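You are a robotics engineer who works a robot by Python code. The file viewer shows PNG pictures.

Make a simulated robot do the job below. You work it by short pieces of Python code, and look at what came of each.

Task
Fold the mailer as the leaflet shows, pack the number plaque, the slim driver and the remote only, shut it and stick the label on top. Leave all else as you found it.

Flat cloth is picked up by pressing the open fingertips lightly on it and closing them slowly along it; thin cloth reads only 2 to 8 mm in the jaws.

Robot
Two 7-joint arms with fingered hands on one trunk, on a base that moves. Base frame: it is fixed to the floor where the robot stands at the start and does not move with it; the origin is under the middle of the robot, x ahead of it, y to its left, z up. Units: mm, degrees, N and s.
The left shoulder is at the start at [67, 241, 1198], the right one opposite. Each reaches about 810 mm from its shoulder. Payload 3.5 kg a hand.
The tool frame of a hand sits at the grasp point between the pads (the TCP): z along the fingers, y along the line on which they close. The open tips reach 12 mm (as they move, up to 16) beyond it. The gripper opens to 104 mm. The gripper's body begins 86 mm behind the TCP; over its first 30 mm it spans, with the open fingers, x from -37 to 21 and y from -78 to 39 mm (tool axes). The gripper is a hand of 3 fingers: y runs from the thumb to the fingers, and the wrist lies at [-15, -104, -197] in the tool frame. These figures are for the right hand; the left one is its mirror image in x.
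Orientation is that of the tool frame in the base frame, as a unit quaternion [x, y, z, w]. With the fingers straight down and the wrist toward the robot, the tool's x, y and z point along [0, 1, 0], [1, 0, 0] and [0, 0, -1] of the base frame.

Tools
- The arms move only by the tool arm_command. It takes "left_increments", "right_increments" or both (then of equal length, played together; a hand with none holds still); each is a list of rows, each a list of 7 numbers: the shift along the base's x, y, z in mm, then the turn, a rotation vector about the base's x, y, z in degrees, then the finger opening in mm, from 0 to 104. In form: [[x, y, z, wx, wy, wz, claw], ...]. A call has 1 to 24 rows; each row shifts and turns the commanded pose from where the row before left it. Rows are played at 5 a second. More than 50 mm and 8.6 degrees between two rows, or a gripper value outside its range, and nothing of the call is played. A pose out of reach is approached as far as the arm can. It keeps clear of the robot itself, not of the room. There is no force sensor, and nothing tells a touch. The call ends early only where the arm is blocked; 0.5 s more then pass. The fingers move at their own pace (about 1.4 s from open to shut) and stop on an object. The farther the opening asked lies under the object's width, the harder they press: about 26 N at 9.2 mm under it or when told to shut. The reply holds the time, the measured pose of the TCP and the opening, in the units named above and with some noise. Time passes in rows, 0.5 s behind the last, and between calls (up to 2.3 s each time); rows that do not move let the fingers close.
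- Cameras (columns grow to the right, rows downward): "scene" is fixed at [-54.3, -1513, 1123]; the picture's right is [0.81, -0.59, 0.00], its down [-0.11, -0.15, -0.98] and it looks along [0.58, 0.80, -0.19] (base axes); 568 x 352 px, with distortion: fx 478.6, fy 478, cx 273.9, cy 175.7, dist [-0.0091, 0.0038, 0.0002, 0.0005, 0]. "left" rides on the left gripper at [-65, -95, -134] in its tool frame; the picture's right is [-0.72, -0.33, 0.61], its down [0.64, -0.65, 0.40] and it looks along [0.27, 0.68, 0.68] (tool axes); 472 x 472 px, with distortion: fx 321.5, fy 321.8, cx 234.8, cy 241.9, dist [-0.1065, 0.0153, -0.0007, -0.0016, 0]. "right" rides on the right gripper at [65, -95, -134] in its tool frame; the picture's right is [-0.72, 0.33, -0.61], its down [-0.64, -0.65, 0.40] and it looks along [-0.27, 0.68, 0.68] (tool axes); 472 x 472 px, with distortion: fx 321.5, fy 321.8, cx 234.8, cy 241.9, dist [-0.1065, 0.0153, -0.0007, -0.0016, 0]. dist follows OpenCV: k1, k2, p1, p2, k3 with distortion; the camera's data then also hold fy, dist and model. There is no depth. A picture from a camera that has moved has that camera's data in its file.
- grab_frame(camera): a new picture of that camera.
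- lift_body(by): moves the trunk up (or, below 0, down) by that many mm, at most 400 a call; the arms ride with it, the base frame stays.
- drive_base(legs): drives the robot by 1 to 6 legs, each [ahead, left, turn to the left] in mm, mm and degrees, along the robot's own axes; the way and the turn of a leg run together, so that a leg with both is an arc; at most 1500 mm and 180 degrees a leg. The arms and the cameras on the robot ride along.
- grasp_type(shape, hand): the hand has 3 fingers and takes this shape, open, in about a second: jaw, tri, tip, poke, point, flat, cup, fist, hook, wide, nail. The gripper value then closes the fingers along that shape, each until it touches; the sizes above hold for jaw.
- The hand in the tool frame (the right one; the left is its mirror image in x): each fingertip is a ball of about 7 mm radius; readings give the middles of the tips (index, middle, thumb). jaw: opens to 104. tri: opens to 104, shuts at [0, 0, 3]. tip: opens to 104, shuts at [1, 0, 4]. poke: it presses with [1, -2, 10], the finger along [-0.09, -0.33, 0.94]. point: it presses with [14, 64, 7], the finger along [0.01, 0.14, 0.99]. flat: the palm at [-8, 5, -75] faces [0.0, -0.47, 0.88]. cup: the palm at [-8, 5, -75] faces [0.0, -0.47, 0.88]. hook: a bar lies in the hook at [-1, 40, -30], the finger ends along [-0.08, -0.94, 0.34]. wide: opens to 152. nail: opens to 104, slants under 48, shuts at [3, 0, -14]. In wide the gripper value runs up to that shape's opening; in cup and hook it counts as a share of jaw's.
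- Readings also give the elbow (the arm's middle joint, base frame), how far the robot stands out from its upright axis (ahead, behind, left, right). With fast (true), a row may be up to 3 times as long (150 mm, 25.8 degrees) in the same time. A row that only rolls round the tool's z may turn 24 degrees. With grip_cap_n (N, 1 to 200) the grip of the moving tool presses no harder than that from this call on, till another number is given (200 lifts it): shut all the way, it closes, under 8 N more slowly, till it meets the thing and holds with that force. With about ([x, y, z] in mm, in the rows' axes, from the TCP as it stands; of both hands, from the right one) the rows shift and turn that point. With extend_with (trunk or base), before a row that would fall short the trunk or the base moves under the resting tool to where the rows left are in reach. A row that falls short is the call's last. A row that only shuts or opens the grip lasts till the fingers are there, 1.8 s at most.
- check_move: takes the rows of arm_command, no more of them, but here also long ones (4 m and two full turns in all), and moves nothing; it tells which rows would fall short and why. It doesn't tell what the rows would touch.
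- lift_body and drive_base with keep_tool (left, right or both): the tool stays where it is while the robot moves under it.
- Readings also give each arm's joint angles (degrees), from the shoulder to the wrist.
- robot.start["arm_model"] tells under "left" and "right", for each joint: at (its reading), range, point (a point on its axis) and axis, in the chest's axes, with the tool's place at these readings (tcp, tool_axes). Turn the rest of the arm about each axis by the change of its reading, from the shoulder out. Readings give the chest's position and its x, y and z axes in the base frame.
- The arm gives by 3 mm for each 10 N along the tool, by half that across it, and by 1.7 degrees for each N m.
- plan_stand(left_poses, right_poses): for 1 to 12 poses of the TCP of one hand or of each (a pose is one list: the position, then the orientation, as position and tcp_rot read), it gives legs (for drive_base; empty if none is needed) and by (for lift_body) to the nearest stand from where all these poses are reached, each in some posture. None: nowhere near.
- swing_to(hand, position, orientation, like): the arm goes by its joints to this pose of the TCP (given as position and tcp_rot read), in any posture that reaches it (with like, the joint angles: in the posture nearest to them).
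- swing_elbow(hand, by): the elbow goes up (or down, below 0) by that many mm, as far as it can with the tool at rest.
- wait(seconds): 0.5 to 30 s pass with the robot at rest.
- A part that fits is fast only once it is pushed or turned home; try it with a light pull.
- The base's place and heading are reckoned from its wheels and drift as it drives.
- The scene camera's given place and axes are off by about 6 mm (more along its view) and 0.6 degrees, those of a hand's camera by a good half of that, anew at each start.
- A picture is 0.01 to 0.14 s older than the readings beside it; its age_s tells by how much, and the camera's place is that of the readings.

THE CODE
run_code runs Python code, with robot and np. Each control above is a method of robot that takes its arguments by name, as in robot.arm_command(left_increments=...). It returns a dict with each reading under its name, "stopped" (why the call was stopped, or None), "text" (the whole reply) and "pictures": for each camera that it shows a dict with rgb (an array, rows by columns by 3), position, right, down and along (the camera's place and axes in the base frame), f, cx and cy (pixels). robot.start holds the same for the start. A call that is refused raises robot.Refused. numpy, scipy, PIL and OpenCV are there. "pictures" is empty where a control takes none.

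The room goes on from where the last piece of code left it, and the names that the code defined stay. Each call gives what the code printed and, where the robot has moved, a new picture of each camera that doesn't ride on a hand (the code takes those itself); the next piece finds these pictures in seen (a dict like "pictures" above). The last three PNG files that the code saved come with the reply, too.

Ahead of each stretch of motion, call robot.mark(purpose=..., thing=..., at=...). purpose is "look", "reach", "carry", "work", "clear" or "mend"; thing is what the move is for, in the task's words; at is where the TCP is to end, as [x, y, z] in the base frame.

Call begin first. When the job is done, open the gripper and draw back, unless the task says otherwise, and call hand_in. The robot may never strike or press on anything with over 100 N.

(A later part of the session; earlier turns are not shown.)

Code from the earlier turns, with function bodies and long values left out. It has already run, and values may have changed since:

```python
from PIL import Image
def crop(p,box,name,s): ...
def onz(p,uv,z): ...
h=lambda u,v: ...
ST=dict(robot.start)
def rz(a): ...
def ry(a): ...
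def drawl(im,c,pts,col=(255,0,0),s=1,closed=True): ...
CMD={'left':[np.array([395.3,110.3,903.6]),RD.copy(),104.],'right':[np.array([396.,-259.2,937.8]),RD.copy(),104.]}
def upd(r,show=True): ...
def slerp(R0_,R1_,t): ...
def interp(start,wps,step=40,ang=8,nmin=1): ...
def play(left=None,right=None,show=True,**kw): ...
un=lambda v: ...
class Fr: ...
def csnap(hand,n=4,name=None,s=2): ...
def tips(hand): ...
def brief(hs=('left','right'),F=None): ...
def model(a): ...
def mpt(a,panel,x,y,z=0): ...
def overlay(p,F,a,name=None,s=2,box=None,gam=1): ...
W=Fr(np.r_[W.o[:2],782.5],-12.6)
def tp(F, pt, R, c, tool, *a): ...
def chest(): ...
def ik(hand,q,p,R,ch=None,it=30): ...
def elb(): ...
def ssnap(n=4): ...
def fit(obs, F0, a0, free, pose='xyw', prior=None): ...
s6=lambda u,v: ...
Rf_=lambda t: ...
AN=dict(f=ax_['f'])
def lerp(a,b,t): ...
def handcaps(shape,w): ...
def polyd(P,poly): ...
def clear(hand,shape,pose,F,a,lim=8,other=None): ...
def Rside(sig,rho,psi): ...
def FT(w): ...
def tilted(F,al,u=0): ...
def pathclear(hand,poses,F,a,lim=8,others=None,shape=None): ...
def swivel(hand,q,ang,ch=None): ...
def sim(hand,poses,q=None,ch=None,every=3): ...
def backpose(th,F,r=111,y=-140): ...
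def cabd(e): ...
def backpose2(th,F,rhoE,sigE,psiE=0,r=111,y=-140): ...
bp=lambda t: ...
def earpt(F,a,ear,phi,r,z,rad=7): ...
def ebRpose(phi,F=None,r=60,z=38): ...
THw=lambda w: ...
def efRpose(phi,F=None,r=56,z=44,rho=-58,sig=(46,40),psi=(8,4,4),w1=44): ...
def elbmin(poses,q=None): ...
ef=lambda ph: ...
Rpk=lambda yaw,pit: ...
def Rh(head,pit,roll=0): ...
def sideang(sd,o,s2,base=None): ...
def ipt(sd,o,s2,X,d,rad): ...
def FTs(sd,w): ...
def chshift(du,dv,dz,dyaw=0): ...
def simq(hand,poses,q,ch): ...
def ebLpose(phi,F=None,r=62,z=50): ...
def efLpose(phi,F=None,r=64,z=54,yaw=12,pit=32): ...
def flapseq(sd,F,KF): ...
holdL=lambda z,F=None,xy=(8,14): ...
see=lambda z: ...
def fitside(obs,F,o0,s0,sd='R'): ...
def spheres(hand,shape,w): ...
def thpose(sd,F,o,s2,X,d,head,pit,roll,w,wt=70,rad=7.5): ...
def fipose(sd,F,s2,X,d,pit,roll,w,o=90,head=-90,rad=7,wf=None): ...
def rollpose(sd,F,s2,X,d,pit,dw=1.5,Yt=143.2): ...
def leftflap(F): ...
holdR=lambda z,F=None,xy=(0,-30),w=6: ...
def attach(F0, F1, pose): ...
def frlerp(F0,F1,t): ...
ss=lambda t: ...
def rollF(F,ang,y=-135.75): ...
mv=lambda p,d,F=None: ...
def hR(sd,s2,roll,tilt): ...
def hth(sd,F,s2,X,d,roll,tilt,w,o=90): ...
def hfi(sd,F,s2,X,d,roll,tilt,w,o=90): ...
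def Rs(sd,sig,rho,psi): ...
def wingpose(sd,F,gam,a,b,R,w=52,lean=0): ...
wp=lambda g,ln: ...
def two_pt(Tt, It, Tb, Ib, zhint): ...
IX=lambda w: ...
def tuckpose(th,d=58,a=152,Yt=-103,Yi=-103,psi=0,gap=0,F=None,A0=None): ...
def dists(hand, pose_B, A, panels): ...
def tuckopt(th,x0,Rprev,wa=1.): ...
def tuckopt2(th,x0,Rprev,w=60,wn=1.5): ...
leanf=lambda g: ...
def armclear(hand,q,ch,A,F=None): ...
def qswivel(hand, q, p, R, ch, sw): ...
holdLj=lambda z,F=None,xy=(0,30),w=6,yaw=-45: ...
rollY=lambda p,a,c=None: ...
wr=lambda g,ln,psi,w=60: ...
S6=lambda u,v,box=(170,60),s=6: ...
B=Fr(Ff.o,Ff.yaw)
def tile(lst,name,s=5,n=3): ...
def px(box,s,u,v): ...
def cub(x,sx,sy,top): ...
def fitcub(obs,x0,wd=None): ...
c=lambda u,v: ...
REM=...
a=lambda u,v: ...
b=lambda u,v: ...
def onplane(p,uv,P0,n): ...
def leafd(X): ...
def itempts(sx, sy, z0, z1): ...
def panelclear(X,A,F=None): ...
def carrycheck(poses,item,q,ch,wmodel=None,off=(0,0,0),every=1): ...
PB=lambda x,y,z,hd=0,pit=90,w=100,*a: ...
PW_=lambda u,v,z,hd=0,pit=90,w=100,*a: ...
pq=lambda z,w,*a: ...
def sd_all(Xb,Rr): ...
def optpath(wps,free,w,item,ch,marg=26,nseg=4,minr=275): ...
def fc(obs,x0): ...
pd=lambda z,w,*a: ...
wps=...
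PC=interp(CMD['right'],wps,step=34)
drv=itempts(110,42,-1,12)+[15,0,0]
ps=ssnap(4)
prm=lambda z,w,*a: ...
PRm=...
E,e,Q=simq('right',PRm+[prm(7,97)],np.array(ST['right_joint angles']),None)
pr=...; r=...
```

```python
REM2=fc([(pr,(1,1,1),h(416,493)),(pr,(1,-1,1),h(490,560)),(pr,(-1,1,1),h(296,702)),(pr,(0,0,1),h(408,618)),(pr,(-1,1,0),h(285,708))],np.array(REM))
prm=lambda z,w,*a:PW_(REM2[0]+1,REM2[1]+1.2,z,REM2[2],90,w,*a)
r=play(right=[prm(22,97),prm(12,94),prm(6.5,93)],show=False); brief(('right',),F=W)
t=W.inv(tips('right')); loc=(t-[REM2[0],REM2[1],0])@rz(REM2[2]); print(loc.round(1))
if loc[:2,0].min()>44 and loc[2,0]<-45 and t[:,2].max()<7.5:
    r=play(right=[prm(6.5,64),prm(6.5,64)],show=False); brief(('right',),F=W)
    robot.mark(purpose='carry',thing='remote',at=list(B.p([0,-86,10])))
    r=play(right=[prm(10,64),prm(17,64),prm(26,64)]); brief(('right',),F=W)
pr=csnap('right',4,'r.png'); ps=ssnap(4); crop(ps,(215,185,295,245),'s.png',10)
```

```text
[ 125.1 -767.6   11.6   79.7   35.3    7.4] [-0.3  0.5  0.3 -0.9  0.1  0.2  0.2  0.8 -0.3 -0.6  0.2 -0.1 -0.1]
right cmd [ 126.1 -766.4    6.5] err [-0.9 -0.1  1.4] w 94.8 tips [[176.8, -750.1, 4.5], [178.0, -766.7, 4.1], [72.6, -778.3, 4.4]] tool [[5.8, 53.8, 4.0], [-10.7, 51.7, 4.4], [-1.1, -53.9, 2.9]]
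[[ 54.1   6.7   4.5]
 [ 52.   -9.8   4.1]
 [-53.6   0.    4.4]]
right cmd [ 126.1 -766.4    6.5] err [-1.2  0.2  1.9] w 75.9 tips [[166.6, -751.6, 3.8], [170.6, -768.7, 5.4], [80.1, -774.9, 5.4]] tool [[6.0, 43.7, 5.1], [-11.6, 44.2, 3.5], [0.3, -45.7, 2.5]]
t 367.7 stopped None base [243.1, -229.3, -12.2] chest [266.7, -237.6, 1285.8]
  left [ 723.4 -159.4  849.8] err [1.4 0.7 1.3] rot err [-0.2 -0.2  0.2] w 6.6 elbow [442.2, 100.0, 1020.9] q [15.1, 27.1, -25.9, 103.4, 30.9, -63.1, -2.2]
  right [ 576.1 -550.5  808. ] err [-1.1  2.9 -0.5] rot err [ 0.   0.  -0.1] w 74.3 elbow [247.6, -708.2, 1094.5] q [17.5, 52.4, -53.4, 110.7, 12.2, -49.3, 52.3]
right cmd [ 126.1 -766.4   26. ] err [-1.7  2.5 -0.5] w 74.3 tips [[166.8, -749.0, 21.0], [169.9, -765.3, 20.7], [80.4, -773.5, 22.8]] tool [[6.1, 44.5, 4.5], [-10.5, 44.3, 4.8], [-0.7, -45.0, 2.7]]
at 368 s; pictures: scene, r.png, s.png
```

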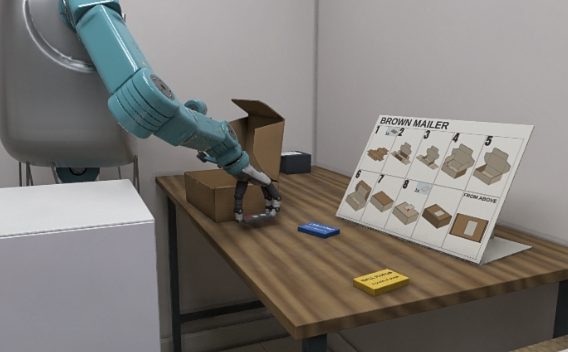

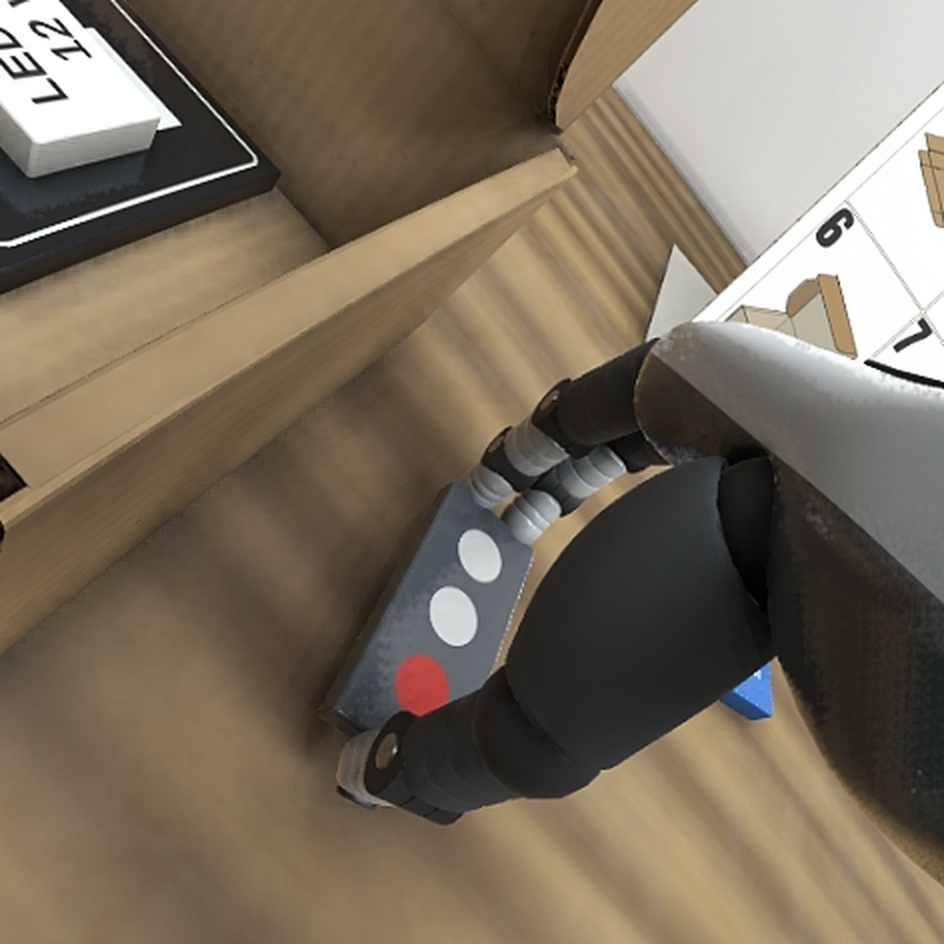

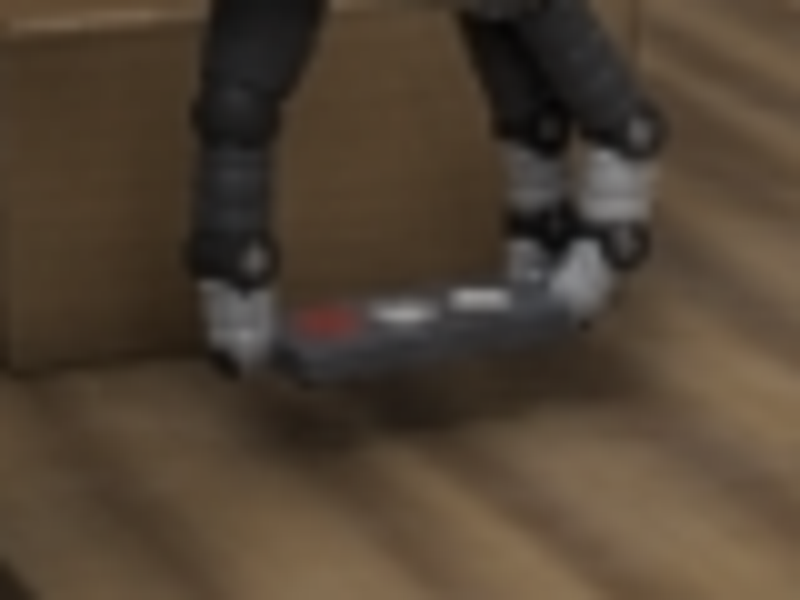

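```python
print([B.inv(onz(pr,h(*uv),782.5+8.8)).round(0) for uv in ((280,172),(0,278))])
rem=itempts(36,80,3,12)
wps=[PB(-30,-195,85,8,90,64),PB(-50,-160,120,6,91,64),PB(-48,-85,121,3,91,64),PB(-20,-68,108,0,90,64),PB(-12,-76,50,0,90,64),PB(-10,-85,22,0,90,64,24)]
PC=interp(CMD['right'],wps,step=34); q=carrycheck(PC,rem,np.array(ST['right_joint angles']),chest(),wmodel=75)
```

```text
[array([ 83., -61.,   9.]), array([-27., -63.,   9.])]
0 [ -18. -198.   56.] e0 q4 118 q6 -54 cab 160 arm (152, 'oR') hand [] item (39, 'oR') leaf 194
1 [ -30. -195.   85.] e0 q4 125 q6 -58 cab 173 arm (170, 'wR') hand [('ix2-oR', 40)] item (36, 'oR') leaf 215
2 [ -40. -178.  102.] e0 q4 130 q6 -66 cab 168 arm (173, 'wR') hand [('ix2-oR', 26)] item (19, 'oR') leaf 233
3 [ -50. -160.  120.] e0 q4 135 q6 -73 cab 160 arm (180, 'wR') hand [('ix2-oR', 24)] item (18, 'oR') leaf 252
4 [ -49. -135.  120.] e0 q4 135 q6 -79 cab 141 arm (172, 'wR') hand [('ix2-sR', 20)] item (18, 'oR') leaf 258
5 [ -49. -110.  121.] e0 q4 134 q6 -84 cab 126 arm (168, 'wR') hand [('mid0-wR', 21)] item (19, 'iR') leaf 265
6 [-48. -85. 121.] e0 q4 133 q6 -88 cab 116 arm (167, 'tuck') hand [('mid0-wR', 23)] item (24, 'f') leaf 275
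7 [-34. -76. 114.] e0 q4 129 q6 -88 cab 114 arm (154, 'wR') hand [('mid0-wR', 18)] item (23, 'f') leaf 265
8 [-20. -68. 108.] e0 q4 125 q6 -88 cab 113 arm (141, 'wR') hand [('mid0-wR', 19)] item (31, 'f') leaf 255
9 [-16. -72.  79.] e0 q4 120 q6 -82 cab 107 arm (127, 'wR') hand [('palm-wR', 17)] item (32, 'f') leaf 240
10 [-12. -76.  50.] e0 q4 115 q6 -76 cab 102 arm (116, 'wR') hand [('th1-f', 19)] item (32, 'iR') leaf 226
11 [-11. -81.  36.] e0 q4 112 q6 -73 cab 100 arm (112, 'f') hand [('th1-f', 20)] item (27, 'iR') leaf 219
12 [-10. -85.  22.] e0 q4 110 q6 -70 cab 98 arm (98, 'f') hand [('mid0-sR', 16)] item (23, 'iR') leaf 213
at 368 s; pictures: none, as the robot has not moved
```

```python
wps[-1]=PB(-8,-85,20,0,90,64,24)
r=play(right=interp(CMD['right'],wps,step=34)); brief(('right',),F=B); elb()
pr=csnap('right',4); overlay(pr,B,AN,'r.png',2);
```

```text
t 370.9 stopped None base [243.1, -229.3, -12.2] chest [267.1, -236.4, 1289.2]
  left [ 723.3 -159.5  849.7] err [1.3 0.6 1.2] rot err [-0.1 -0.  -0.1] w 6.6 elbow [442.0, 99.1, 1022.3] q [15.0, 27.1, -25.9, 103.1, 30.9, -62.9, -2.3]
  right [ 593.5 -439.9  800.7] err [-0.2 -1.5 -1.8] rot err [-0.1  0.1 -0. ] w 73.2 elbow [294.2, -632.4, 1033.7] q [20.2, 32.5, -60.4, 108.6, -2.7, -68.9, 63.4]
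right cmd [ -8. -85.  20.] err [ 0.1 -1.5 -1.8] w 73.2 tips [[36.6, -80.4, 13.6], [36.4, -97.0, 13.4], [-52.9, -87.1, 15.6]] tool [[6.1, 44.5, 4.5], [-10.5, 44.3, 4.8], [-0.7, -45.0, 2.7]]
elbows W [-148.2 -159.1  239.8] [-132.9 -905.2  251.2]
at 371 s; pictures: scene, r.png
```

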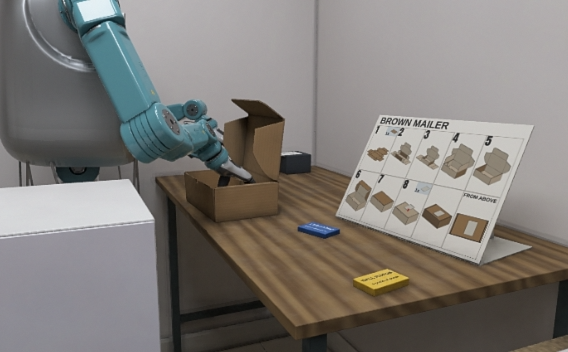

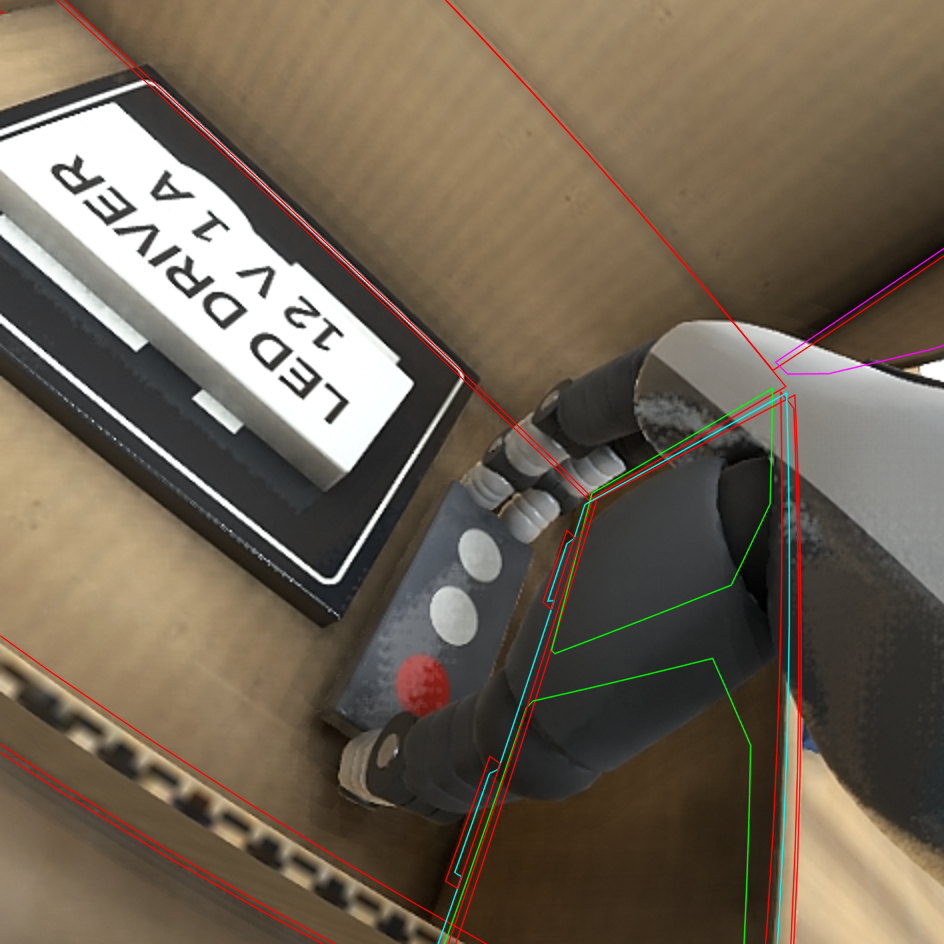

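```python
def Aof(phi,th,b=None):
    b=np.interp(phi,[60,99],[88.5,86.5]) if b is None else b
    return {**AN,'b':b,'lid':180-phi-b,'tuck':th}
def cpose(phi,th,sig,d=48,ap=47,Y=-84,gt=0,gf=0,F=None,b=None):
    F=F or B; A=Aof(phi,th,b); M=model(A); nl=-M['lid'][0][:3,2]; rad=6.4
    for it in range(4):
        Tb=mpt(A,'tuck',346+d,Y,-2.5-7-gt); Ib=mpt(A,'lid',346-ap,Y,-2.5-rad-gf)
        w=np.linalg.norm(Tb-Ib)-15; y=un(Ib-Tb); inw=np.array([y[2],0,-y[0]])
        R=two_pt(THw(w),np.array(FT(w)),Tb,Ib,np.cos(np.radians(sig))*np.array([0,1.,0])+np.sin(np.radians(sig))*inw)
        rad=6.4+8.5*abs(nl@R[:,0])
    return tp(F,Tb,R,w,THw(w)),A
SEQ=[(99,62,-5,8,8),(85,62,5,6,0),(70,63,15,0,0),(60,80,22,0,0),(50,95,30,0,0),(42,104,38,0,0),(32,105,46,0,0),(26,105,50,0,0),(21,105,54,0,0)]
q=TKq=np.array([21.5,55.2,-33.8,112.4,88.9,-38.1,110.9])
for phi,th,sig,gt,gf in SEQ:
    p,A=cpose(phi,th,sig,gt=gt,gf=gf); q,e,pp=ik('right',q,p[0],p[1]); R=B.R.T@p[1]
    tip=mpt(A,'tuck',425,0,-2.5)
    print(phi,th,'w%.0f'%p[2],B.inv(p[0]).round(0),'y',R[:,1].round(2),'z',R[:,2].round(2),'tip',tip[[0,2]].round(0),'e%.0f'%e,q.round(0).astype(int),'cab %.0f'%cabd(W.inv(pp[3])),clear('right','jaw',p,B,A,6))
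```

```text
99 62 w87 [115. -87. 250.] y [ 0.5 -0.  -0.9] z [0.1 1.  0. ] tip [ 58. 303.] e0 [ 37  43 -38  92  97 -54  93] cab 189 {'mid0-wR': -1, 'mid0-lid': -1, 'mid1-lid': 0, 'mid1-wR': 0, 'th1-tuck': 2, 'th2-tuck': 4, 'mid2-lid': 5}
85 62 w81 [ 70. -87. 249.] y [ 0.6 -0.  -0.8] z [-0.1  1.  -0.1] tip [  6. 288.] e0 [ 32  48 -36 100  97 -53  81] cab 180 {'mid0-lid': -1, 'mid1-lid': -1, 'mid0-wR': -1, 'mid1-wR': -1, 'mid2-lid': 0, 'th2-tuck': 5}
70 63 w78 [ 26. -87. 235.] y [ 0.8  0.  -0.6] z [-0.1  1.  -0.2] tip [-45. 257.] e0 [ 22  53 -34 110  93 -44  64] cab 169 {'th2-tuck': -1, 'mid2-lid': 0, 'mid1-lid': 4, 'th1-tuck': 4, 'mid0-lid': 6, 'mid0-wR': 6, 'mid1-wR': 6}
60 80 w72 [  0. -87. 214.] y [ 1.   0.  -0.3] z [-0.1  0.9 -0.4] tip [-69. 208.] e0 [ 12  56 -32 116  87 -31  48] cab 164 {'th2-tuck': -1, 'mid2-lid': 0}
50 95 w64 [-18. -86. 191.] y [1. 0. 0.] z [ 0.   0.9 -0.5] tip [-75. 161.] e0 [  4  57 -32 120  75 -18  36] cab 163 {'th2-tuck': -1, 'mid2-lid': 0}
42 104 w59 [-29. -86. 172.] y [1.  0.  0.2] z [ 0.1  0.8 -0.6] tip [-74. 131.] e0 [ -6  53 -28 122  55 -13  36] cab 146 {'th2-tuck': -1, 'mid2-lid': 0}
32 105 w58 [-42. -85. 150.] y [0.9 0.  0.4] z [ 0.3  0.7 -0.7] tip [-78. 101.] e0 [-16  45 -23 123  39 -10  30] cab 123 {'th2-tuck': -1, 'mid2-lid': 0}
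26 105 w58 [-48. -85. 136.] y [0.9 0.  0.5] z [ 0.4  0.6 -0.7] tip [-78.  83.] e0 [-20  40 -22 121  32  -5  25] cab 114 {'th2-tuck': -1, 'mid2-lid': 0}
21 105 w58 [-52. -85. 123.] y [0.8 0.  0.6] z [ 0.5  0.6 -0.7] tip [-77.  69.] e0 [-23  36 -21 119  27   0  21] cab 106 {'th2-tuck': -1, 'mid2-lid': 0, 'ix2-lid': 6}
at 371 s; pictures: none, as the robot has not moved
```

```python
C0,A0c=cpose(99,62,8,gt=8,gf=8); print(C0[2],clear('right','jaw',C0,B,AN,9))
Cap=mv(C0,[0,-62,0])
x0=PB(-8,-83.5,10.5,0,90,90)
e3=PB(-50,-165,128,8,88,86); e3=(e3[0],slerp(e3[1],Cap[1],.12),86)
e4=(B.p([25,-205,195]),slerp(e3[1],Cap[1],.55),C0[2])
PX=interp(x0,[PB(-12,-76,55,0,90,90),PB(-22,-68,108,0,90,88),PB(-48,-85,121,3,90,86),e3,e4,Cap,C0+(22,)],step=42)
q=carrycheck(PX,None,np.array(ST['right_joint angles']),chest())
```

```text
86.54907775966822 {'th2-tuck': 7, 'mid0-wR': 7, 'mid0-lid': 7, 'mid1-wR': 7, 'mid1-lid': 7, 'mid2-lid': 8}
0 [-10. -80.  33.] e0 q4 111 q6 -72 cab 101 arm (109, 'f') hand [('th1-f', 15)] item  leaf 214
1 [-12. -76.  55.] e0 q4 115 q6 -76 cab 105 arm (117, 'wR') hand [('th1-f', 14)] item  leaf 222
2 [-17. -72.  82.] e0 q4 120 q6 -82 cab 109 arm (128, 'wR') hand [('th2-f', 11)] item  leaf 236
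3 [-22. -68. 108.] e0 q4 125 q6 -87 cab 114 arm (143, 'wR') hand [('th2-f', 17)] item  leaf 252
4 [-48. -85. 121.] e0 q4 132 q6 -87 cab 117 arm (169, 'wR') hand [('mid0-wR', 23)] item  leaf 271
5 [ -49. -125.  124.] e0 q4 134 q6 -77 cab 141 arm (171, 'wR') hand [('ix0-wR', 20)] item  leaf 257
6 [ -50. -165.  128.] e0 q4 133 q6 -66 cab 179 arm (186, 'wR') hand [('ix2-oR', 33)] item  leaf 249
7 [ -39. -171.  138.] e0 q4 130 q6 -64 cab 189 arm (179, 'tuck') hand [] item  leaf 242
8 [ -29. -176.  147.] e0 q4 126 q6 -63 cab 196 arm (176, 'tuck') hand [] item  leaf 236
9 [ -18. -182.  157.] e0 q4 122 q6 -63 cab 202 arm (177, 'tuck') hand [] item  leaf 230
10 [  -7. -188.  166.] e0 q4 117 q6 -63 cab 205 arm (182, 'tuck') hand [] item  leaf 225
11 [   4. -194.  176.] e0 q4 112 q6 -64 cab 207 arm (190, 'tuck') hand [] item  leaf 220
12 [  14. -199.  185.] e0 q4 107 q6 -66 cab 207 arm (201, 'tuck') hand [] item  leaf 214
13 [  25. -205.  195.] e0 q4 101 q6 -68 cab 207 arm (213, 'tuck') hand [] item  leaf 209
14 [  40. -196.  204.] e0 q4 97 q6 -71 cab 205 arm (211, 'tuck') hand [] item  leaf 200
15 [  55. -186.  213.] e0 q4 92 q6 -73 cab 205 arm (208, 'tuck') hand [] item  leaf 192
16 [  70. -177.  223.] e0 q4 88 q6 -74 cab 206 arm (206, 'tuck') hand [] item  leaf 184
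17 [  85. -168.  232.] e0 q4 84 q6 -76 cab 208 arm (203, 'tuck') hand [('ix2-lid', 36)] item  leaf 176
18 [ 100. -158.  241.] e0 q4 80 q6 -76 cab 211 arm (200, 'tuck') hand [('th2-tuck', 26)] item  leaf 169
19 [ 115. -149.  250.] e0 q4 76 q6 -76 cab 215 arm (196, 'tuck') hand [('mid2-lid', 20)] item  leaf 163
20 [ 115. -128.  250.] e0 q4 78 q6 -75 cab 213 arm (176, 'tuck') hand [('mid2-wR', 8)] item  leaf 167
21 [ 115. -108.  250.] e0 q4 80 q6 -73 cab 211 arm (157, 'tuck') hand [('th2-tuck', 7)] item  leaf 171
22 [115. -87. 250.] e0 q4 82 q6 -71 cab 211 arm (137, 'tuck') hand [('th2-tuck', 7)] item  leaf 175
at 371 s; pictures: none, as the robot has not moved
```

```python
r=play(right=[PB(-8,-83.5,14,0,90,64),PB(-8,-83.5,10.5,0,90,64),x0],show=False); brief(('right',),F=B)
prG=csnap('right',3,'r0.png')
robot.mark(purpose='reach',thing='mailer lid',at=list(C0[0]))
PX=interp(x0,[PB(-10,-76,55,0,90,90),PB(-19,-68,108,0,90,88),PB(-48,-85,121,3,90,86),e3,e4,mv(Cap,[3,0,0]),mv(C0,[2,0,0])+(22,)],step=42)
r=play(right=PX); elb(); brief(('right',),F=B)
pr=csnap('right',4); overlay(pr,B,AN,'r.png',2); ps=ssnap(4); overlay(ps,B,AN,'s.png',6,(170,60,320,230));
```

```text
right cmd [ -8.  -83.5  10.5] err [-1.   2.1  1.3] w 92.8 tips [[39.7, -75.4, 6.8], [46.3, -92.1, 8.6], [-62.1, -80.9, 7.6]] tool [[6.1, 48.7, 5.4], [-10.6, 55.3, 3.6], [0.3, -53.1, 3.8]]
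t 378.0 stopped None base [243.1, -229.3, -12.2] chest [266.9, -236.4, 1289.6]
  left [ 723.3 -159.5  849.7] err [1.3 0.6 1.2] rot err [-0.2 -0.1  0.1] w 6.6 elbow [442.2, 100.7, 1022.1] q [15.0, 27.0, -25.9, 103.0, 30.9, -62.8, -2.4]
  right [ 715.4 -456.5 1031.6] err [-1.7  3.6 -1.2] rot err [-0.1  0.4  0.3] w 88.1 elbow [374.0, -673.1, 1106.8] q [43.1, 35.9, -35.2, 82.1, 94.9, -71.7, 84.0]
elbows W [-148.3 -157.5  239.6] [ -46.1 -927.6  324.3]
right cmd [117.3 -87.  250.3] err [-2.3  3.3 -1.2] w 88.1 tips [[142.8, -79.0, 206.6], [127.4, -81.6, 198.6], [91.9, -80.6, 294.2]] tool [[6.6, 50.4, 3.9], [-11.0, 50.7, 3.8], [-0.2, -50.7, 3.1]]
at 378 s; pictures: scene, r0.png, r.png, s.png
```

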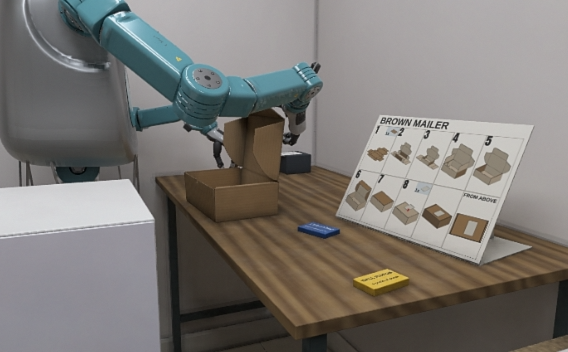

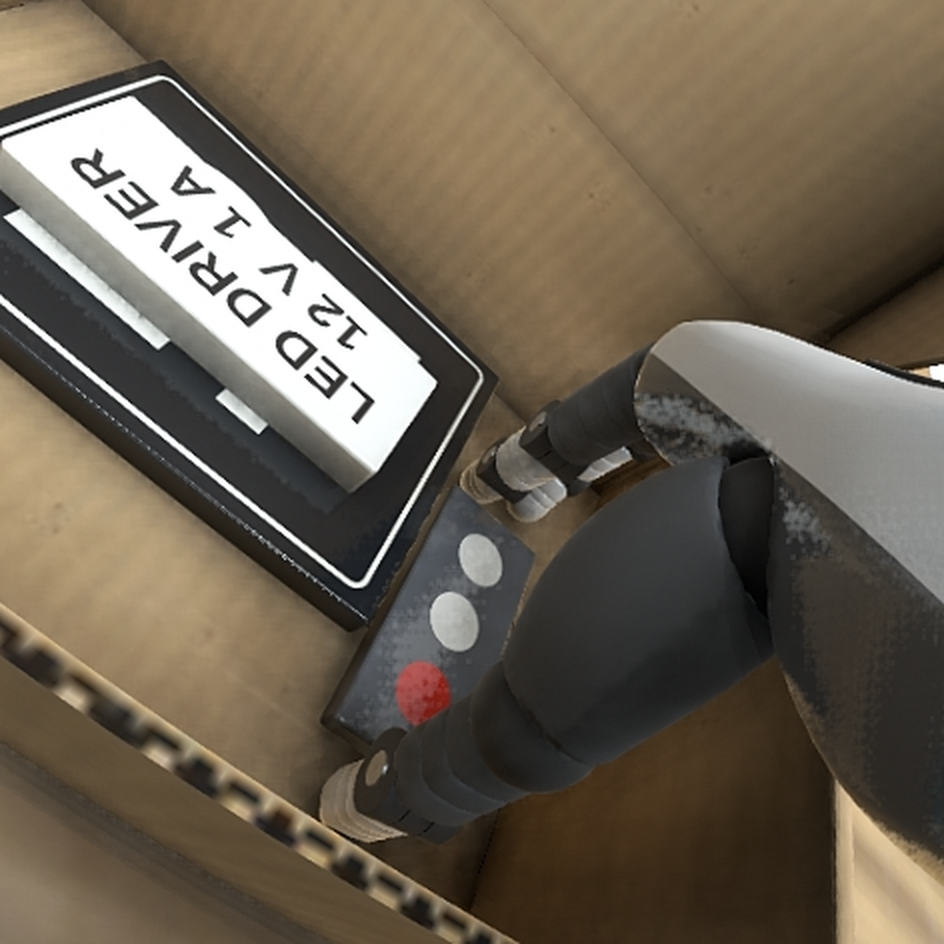

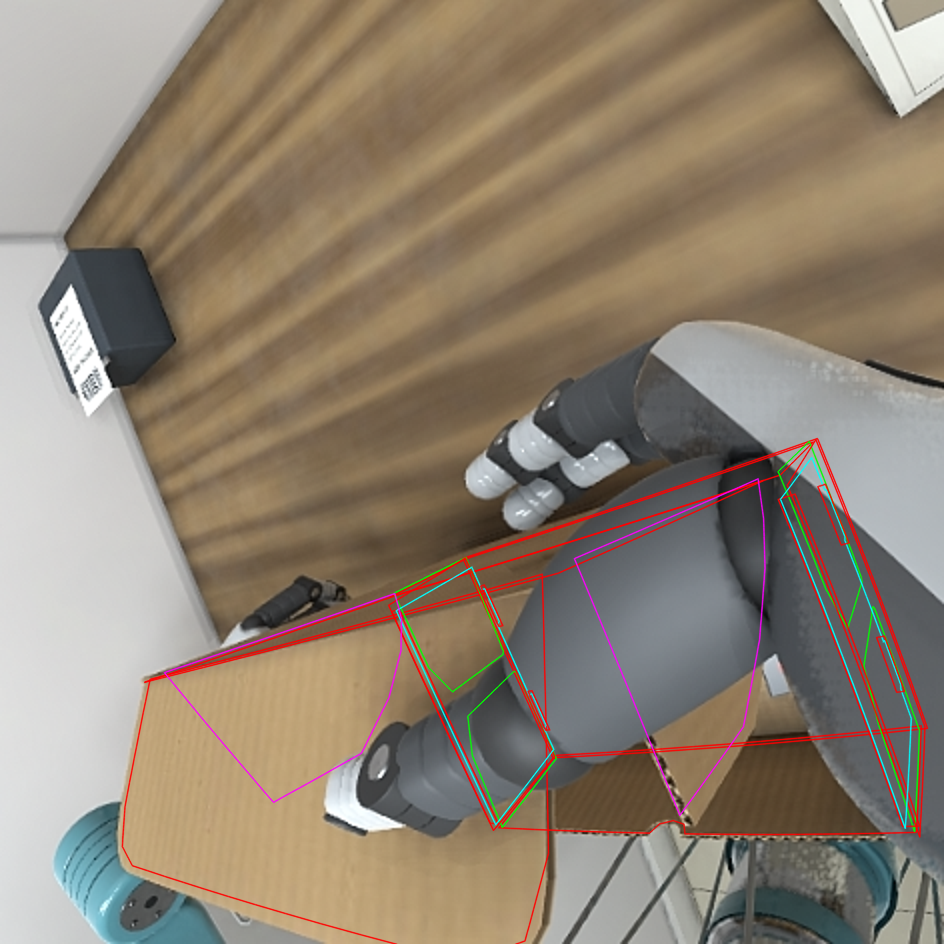

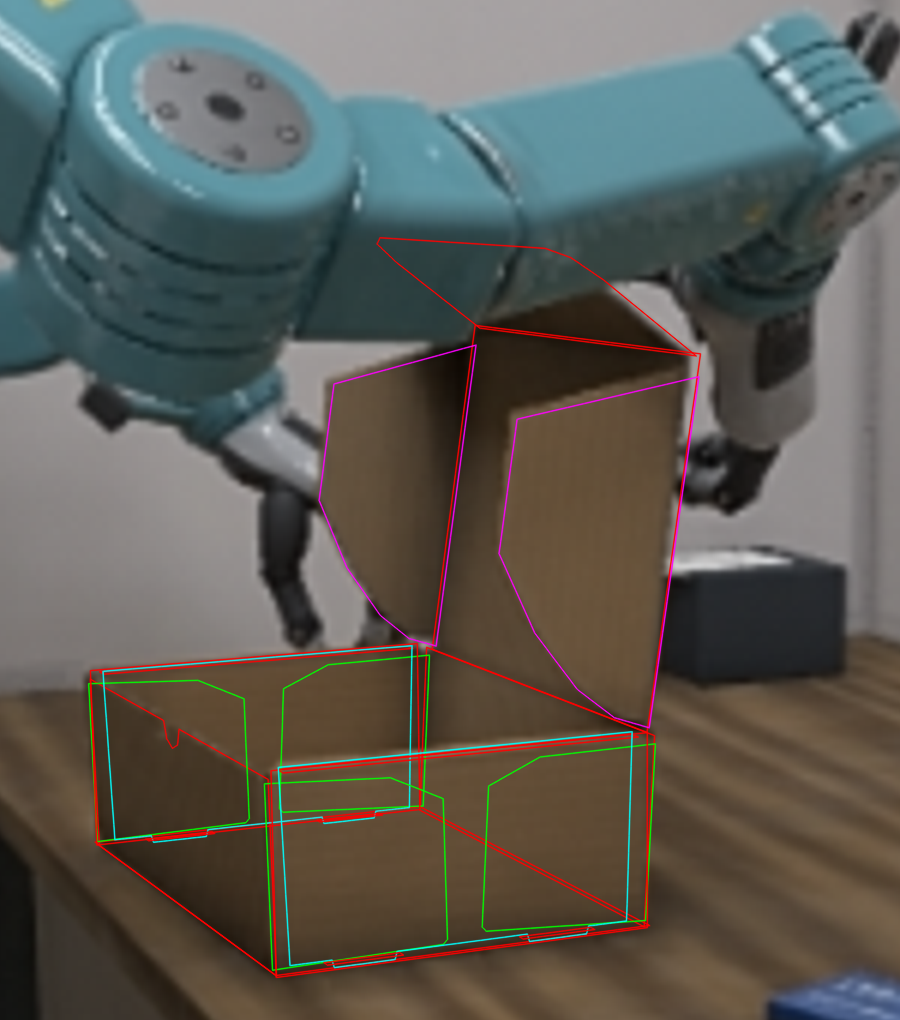

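```python
prH=pr
SEQ=[(85,62,10,6,0),(72,63,16,0,0),(62,78,22,0,0),(52,93,30,0,0),(42,103,38,0,0)]
PS=[cpose(phi,th,sig,gt=gt,gf=gf)[0] for phi,th,sig,gt,gf in SEQ]
robot.mark(purpose='work',thing='mailer lid',at=list(PS[-1][0]))
r=play(right=interp(CMD['right'],PS,step=18,ang=6)); elb(); brief(('right',),F=B)
Ac=Aof(42,103)
pr=csnap('right',4); overlay(pr,B,Ac,'r.png',2); ps=ssnap(4); overlay(ps,B,Ac,'s.png',6,(170,100,320,230)); pl=csnap('left',4); overlay(pl,B,Ac,'l.png',2);
```

```text
t 381.9 stopped None base [243.2, -229.3, -12.2] chest [267.0, -236.3, 1288.8]
  left [ 723.2 -159.3  849.7] err [1.2 0.8 1.2] rot err [-0.2 -0.1  0.1] w 6.6 elbow [438.6, 99.6, 1021.3] q [15.0, 27.1, -25.9, 103.2, 30.9, -62.9, -2.3]
  right [ 569.2 -433.7  953.4] err [-2.9  2.1 -1.6] rot err [-0.2  0.2  0.2] w 58.5 elbow [168.6, -692.1, 1084.9] q [-8.1, 50.4, -24.8, 123.2, 56.5, -16.6, 33.3]
elbows W [-151.6 -159.4  238.8] [-242.4 -990.9  302.4]
right cmd [-29.7 -85.8 172.5] err [-3.2  1.6 -1.6] w 58.5 tips [[2.0, -76.6, 181.7], [6.1, -87.4, 169.0], [-70.0, -81.2, 161.9]] tool [[6.3, 36.6, 3.8], [-10.9, 37.5, 3.5], [2.0, -38.1, 3.1]]
at 382 s; pictures: scene, r.png, s.png, l.png
```

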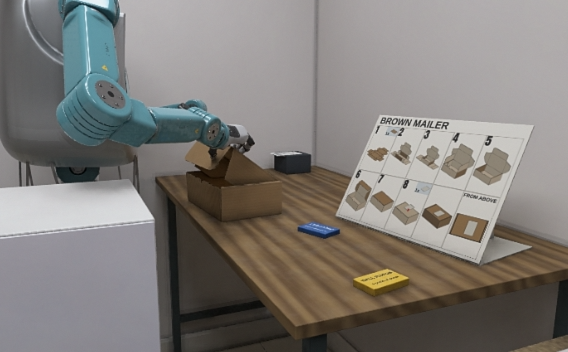

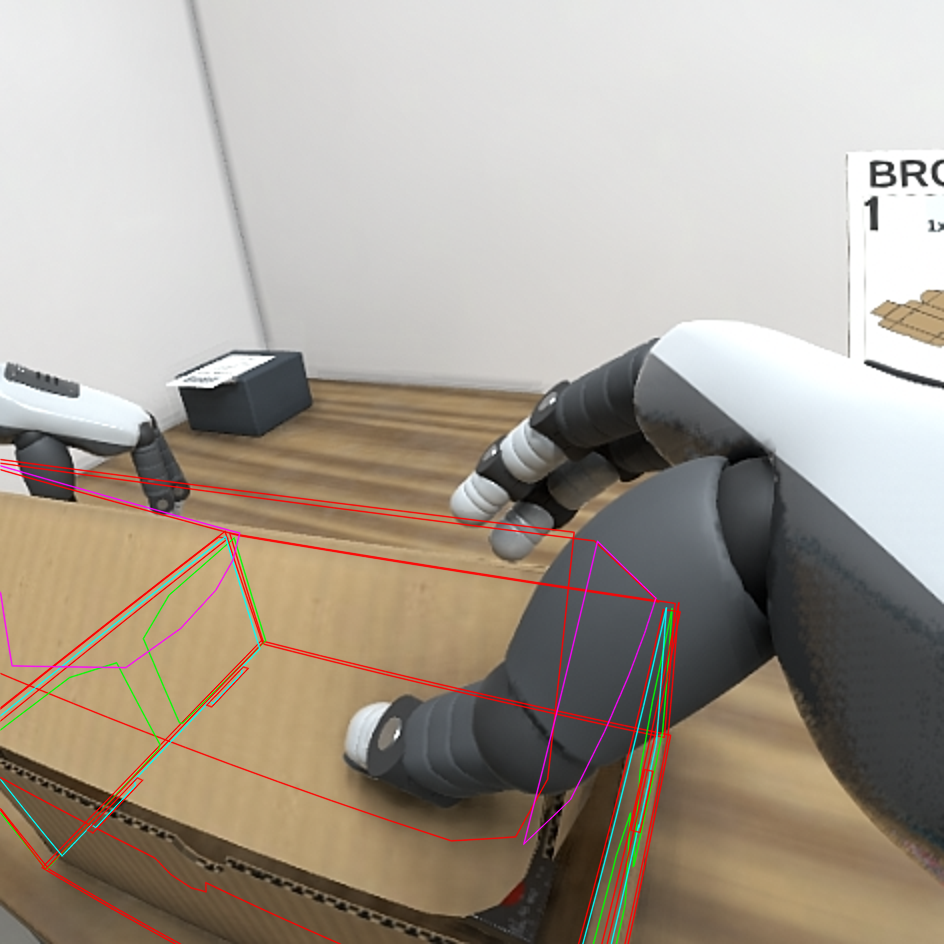

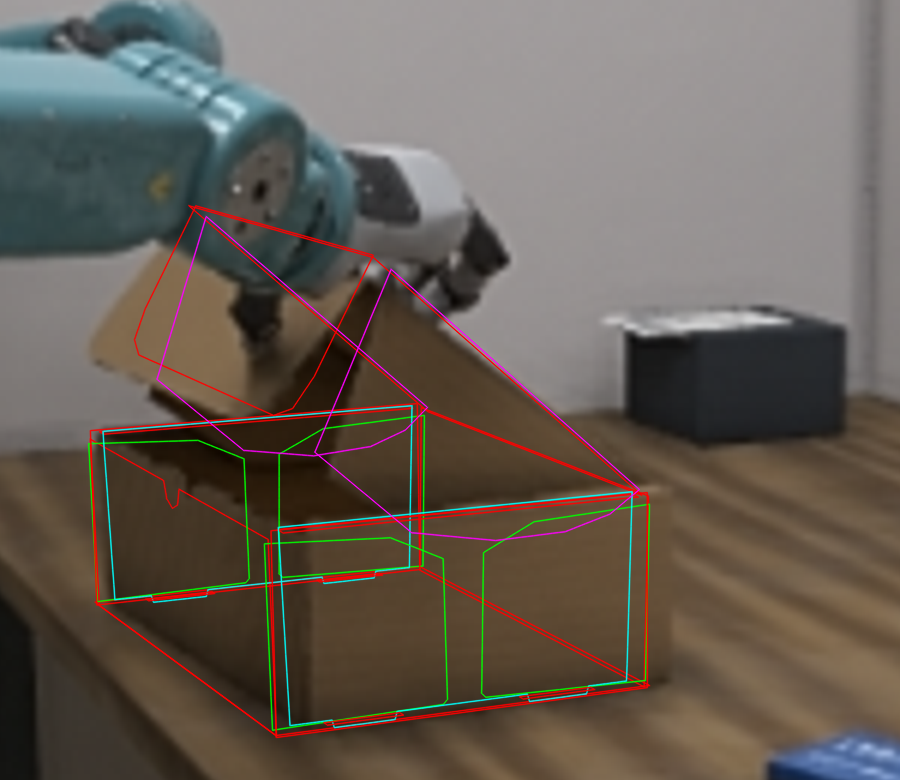

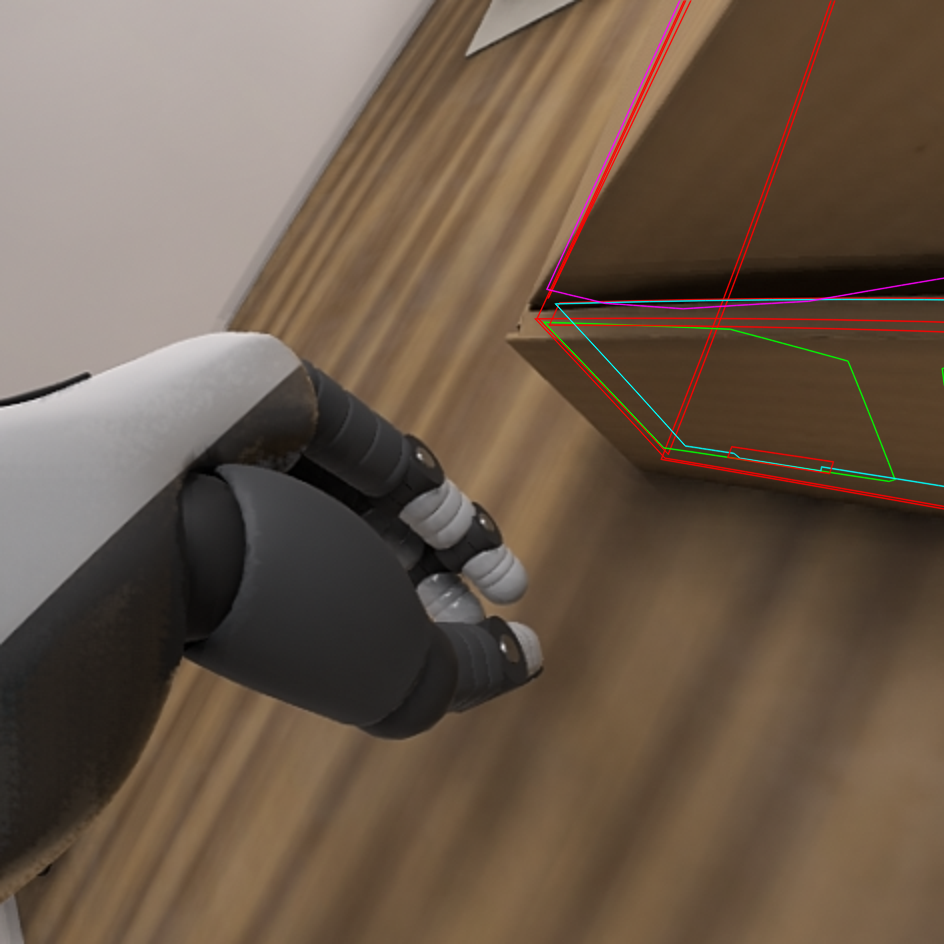

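```python
S=lambda u,v:S6(u,v,(170,100))
obs=[(ps,'base',(-88.5,-136,-2.5),S(306,730)),(ps,'base',(88.5,-136,-2.5),S(670,681)),(ps,'oR',(88,-224,-2.5),S(672,491)),(ps,'base',(-88.5,136,-2.5),S(107,605),.6),
(ps,'tuck',((346,119,-1),(400,119,-1)),S(130,285)),(ps,'tuck',(419,113,-1),S(91,350),.6),(ps,'lid',((176,-124,-2),(346,-124,-2)),S(520,376)),
(pr,'tuck',((425,-97,-2.5),(425,97,-2.5)),h(5,747)),(pr,'tuck',((425,-97,-2.5),(425,97,-2.5)),h(420,912)),(pr,'tuck',((346,-119,-2.5),(400,-119,-2.5)),h(544,825)),
(pr,'tuck',((346,-119,-2.5),(346,119,-2.5)),h(5,496)),(pr,'tuck',((346,-119,-2.5),(346,119,-2.5)),h(400,550)),
(pr,'f',(-174,11.5,-1),h(172,835)),(pr,'f',(-174,-11.5,-1),h(226,862)),(pr,'f',((-174,-11.5,-1),(-174,-100,-1)),h(410,938)),
(pl,'oL',(88,224,-2.5),h(507,337),.6),(pl,'base',(88.5,136,-2.5),h(648,475),.6)]
Ff,Af=fit(obs,B,Ac,['tuck','lid','b','f'],pose='xyw',prior={'b':1.5,'f':1.5})
print(B.inv(Ff.o),'phi',180-Af['b']-Af['lid']); overlay(pr,Ff,Af,'r.png',2); overlay(ps,Ff,Af,'s.png',6,(170,100,320,230));
t=Ff.inv(tips('right')); M=model(Af)
for nm,k in (('ix','lid'),('mid','lid'),('th','tuck')):
    T=M[k][0]; print(nm,k,((t[['ix','mid','th'].index(nm)]-T[:3,3])@T[:3,:3]).round(1))
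print('tip',mpt(Af,'tuck',425,0,-2.5),'wall',mpt(Af,'f',-174,0,0),'hinge',mpt(Af,'lid',176,0,-1.25))
```

```text
W [ 129.2 -563.8    0. ] yaw -7.3 pitch 0.0 roll 0.0 {'tuck': 79.6, 'lid': 55.1, 'b': 88.6, 'f': 88.5} 
 res [ 0.5  1.4  0.6  0.8  0.1 -0.3 -0.2  0.1  0.6 -0.2 -0.9  0.9  0.  -0.7 -2.8 -0.1  0.7  0.8  3.  -0.2  0.3  2.   1.7 -0.2 -0.4 -1.1]
[9.5 0.9 0. ] phi 36.26943776440508
ix lid [313.5 -77.3 -18.9]
mid lid [302.9 -88.2 -10.8]
th tuck [388.9 -79.7  -7.5]
tip [-104.8    0.   133.5] wall [-89.5   0.   84.3] hinge [90.6  0.  86.2]
at 382 s; pictures: r.png, s.png
```

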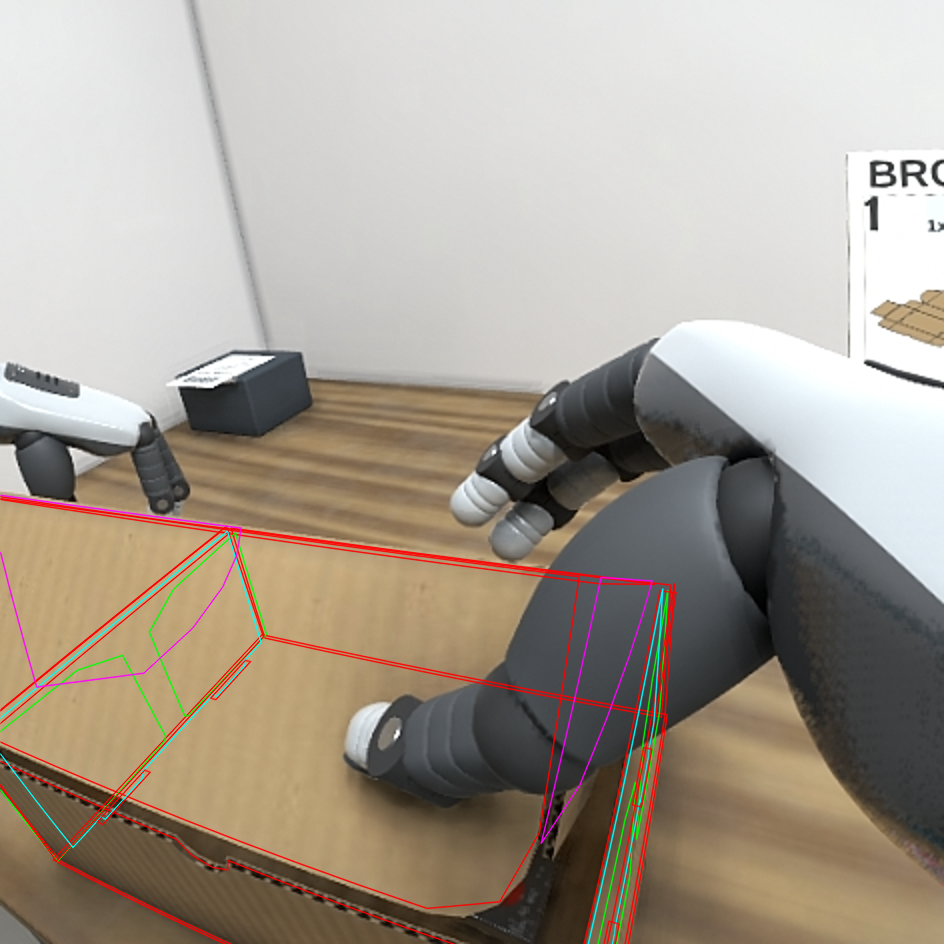

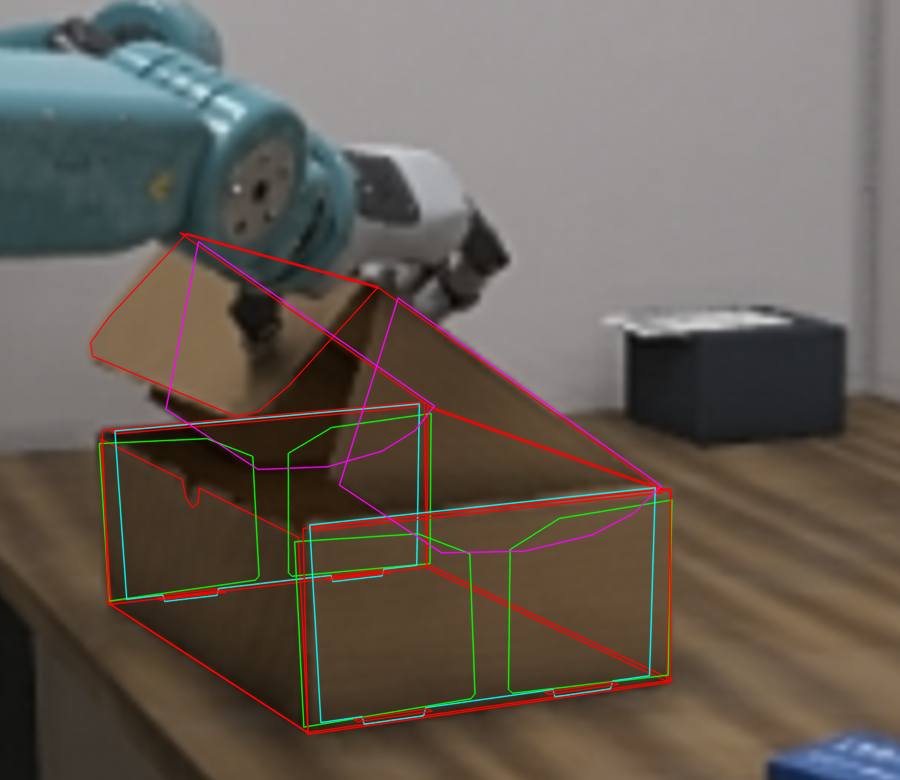

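```python
B=Fr(Ff.o,Ff.yaw); Acur=dict(Af)
def bstop(hd,pit,tilt,w,Yf,Zf,gap=0,A=None,F=None):
    A=A or Acur; F=F or B
    R=ry(tilt)@Rh(hd,pit); ix=np.array([-6,7+w/2,3.5])
    X=mpt(A,'b',88.5+Zf,0,-2.5)[0]+6.4+gap
    return tp(F,[X,Yf,Zf],R,w,ix)
qL=np.array(ST['left_joint angles']); res=[]
for dz in (0,-40):
  ch=chshift(-dz*.24,0,dz); sh=ch[0]+ch[1]@[20,240.5,0]
  for hd in (-90,-100):
    for pit in (70,80,90):
      for tilt in (4,10):
        for w in (60,95):
            p=bstop(hd,pit,tilt,w,-70,62); d=np.linalg.norm(p[0]+p[1]@[15,-104,-197]-sh)
            c=clear('left','jaw',p,B,Acur,15,('right','jaw',CMD['right']))
            if d<578: print(dz,hd,pit,tilt,w,'reach %.0f'%d,dict(list(c.items())[:6]))
```

```text
0 -90 70 4 60 reach 578 {'th0-lid': -1, 'th1-lid': -1, 'th0-b': -1, 'th1-b': -1, 'ix1-lid': 0, 'ix1-b': 0}
0 -90 70 4 95 reach 576 {'cam-lid': -3, 'cam-wL': -3, 'th0-lid': -2, 'th0-b': -2, 'th1-b': -2, 'th1-lid': -1}
0 -90 80 4 60 reach 572 {'ix1-b': 0, 'ix2-b': 0, 'ix1-lid': 0, 'th1-lid': 1, 'th1-b': 1, 'ix2-lid': 2}
0 -90 80 4 95 reach 568 {'ix1-b': 0, 'ix2-b': 0, 'ix1-lid': 0, 'th1-b': 0, 'th1-lid': 0, 'th2-b': 2}
0 -90 90 4 60 reach 574 {'ix1-b': 0, 'ix2-b': 0, 'ix1-lid': 0, 'ix2-lid': 2, 'th1-b': 2, 'th2-b': 2}
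0 -90 90 4 95 reach 567 {'ix1-b': 0, 'ix2-b': 0, 'ix1-lid': 0, 'ix2-lid': 2, 'th1-lid': 3, 'th2-lid': 3}
-40 -90 70 4 60 reach 549 {'th0-lid': -1, 'th1-lid': -1, 'th0-b': -1, 'th1-b': -1, 'ix1-lid': 0, 'ix1-b': 0}
-40 -90 70 4 95 reach 547 {'cam-lid': -3, 'cam-wL': -3, 'th0-lid': -2, 'th0-b': -2, 'th1-b': -2, 'th1-lid': -1}
-40 -90 70 10 60 reach 563 {'ix2-b': 0, 'th2-b': 1, 'th1-b': 1, 'th0-lid': 1, 'th1-lid': 1, 'th0-b': 1}
-40 -90 70 10 95 reach 560 {'th2-b': -1, 'th1-b': -1, 'ix2-b': 0, 'th0-b': 0, 'th0-lid': 0, 'ix1-b': 1}
-40 -90 80 4 60 reach 546 {'ix1-b': 0, 'ix2-b': 0, 'ix1-lid': 0, 'th1-lid': 1, 'th1-b': 1, 'ix2-lid': 2}
-40 -90 80 4 95 reach 541 {'ix1-b': 0, 'ix2-b': 0, 'ix1-lid': 0, 'th1-b': 0, 'th1-lid': 0, 'th2-b': 2}
-40 -90 80 10 60 reach 563 {'ix2-b': 0, 'ix1-b': 2, 'ix1-lid': 2, 'th2-b': 2, 'th1-b': 3, 'th1-lid': 3}
-40 -90 80 10 95 reach 557 {'ix2-b': 0, 'ix1-b': 1, 'th2-b': 2, 'ix1-lid': 2, 'th1-b': 2, 'th1-lid': 3}
-40 -90 90 4 60 reach 550 {'ix1-b': 0, 'ix2-b': 0, 'ix1-lid': 0, 'ix2-lid': 2, 'th1-b': 2, 'th2-b': 2}
-40 -90 90 4 95 reach 543 {'ix1-b': 0, 'ix2-b': 0, 'ix1-lid': 0, 'ix2-lid': 2, 'th1-lid': 3, 'th2-lid': 3}
-40 -90 90 10 60 reach 569 {'ix2-b': 0, 'ix1-b': 1, 'ix1-lid': 2, 'ix2-lid': 4, 'th2-b': 4, 'th1-b': 5}
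-40 -90 90 10 95 reach 562 {'ix2-b': 0, 'ix1-b': 2, 'ix1-lid': 2, 'ix2-lid': 3, 'th2-b': 4, 'th1-lid': 5}
-40 -100 80 4 60 reach 574 {'ix1-b': -1, 'ix2-b': -1, 'ix1-lid': -1, 'ix2-lid': 1, 'ix0-lid': 8, 'ix0-b': 8}
-40 -100 80 4 95 reach 572 {'ix2-b': 0, 'ix1-b': 1, 'ix1-lid': 1, 'ix2-lid': 3, 'ix0-b': 8, 'ix0-lid': 8}
-40 -100 90 4 60 reach 573 {'ix1-b': -2, 'ix2-b': -2, 'ix1-lid': -2, 'ix2-lid': 1, 'ix0-lid': 6, 'ix0-b': 7}
-40 -100 90 4 95 reach 569 {'ix2-b': 0, 'ix1-b': 0, 'ix1-lid': 0, 'ix2-lid': 2, 'ix0-b': 9, 'ix0-lid': 9}
at 382 s; pictures: none, as the robot has not moved
```

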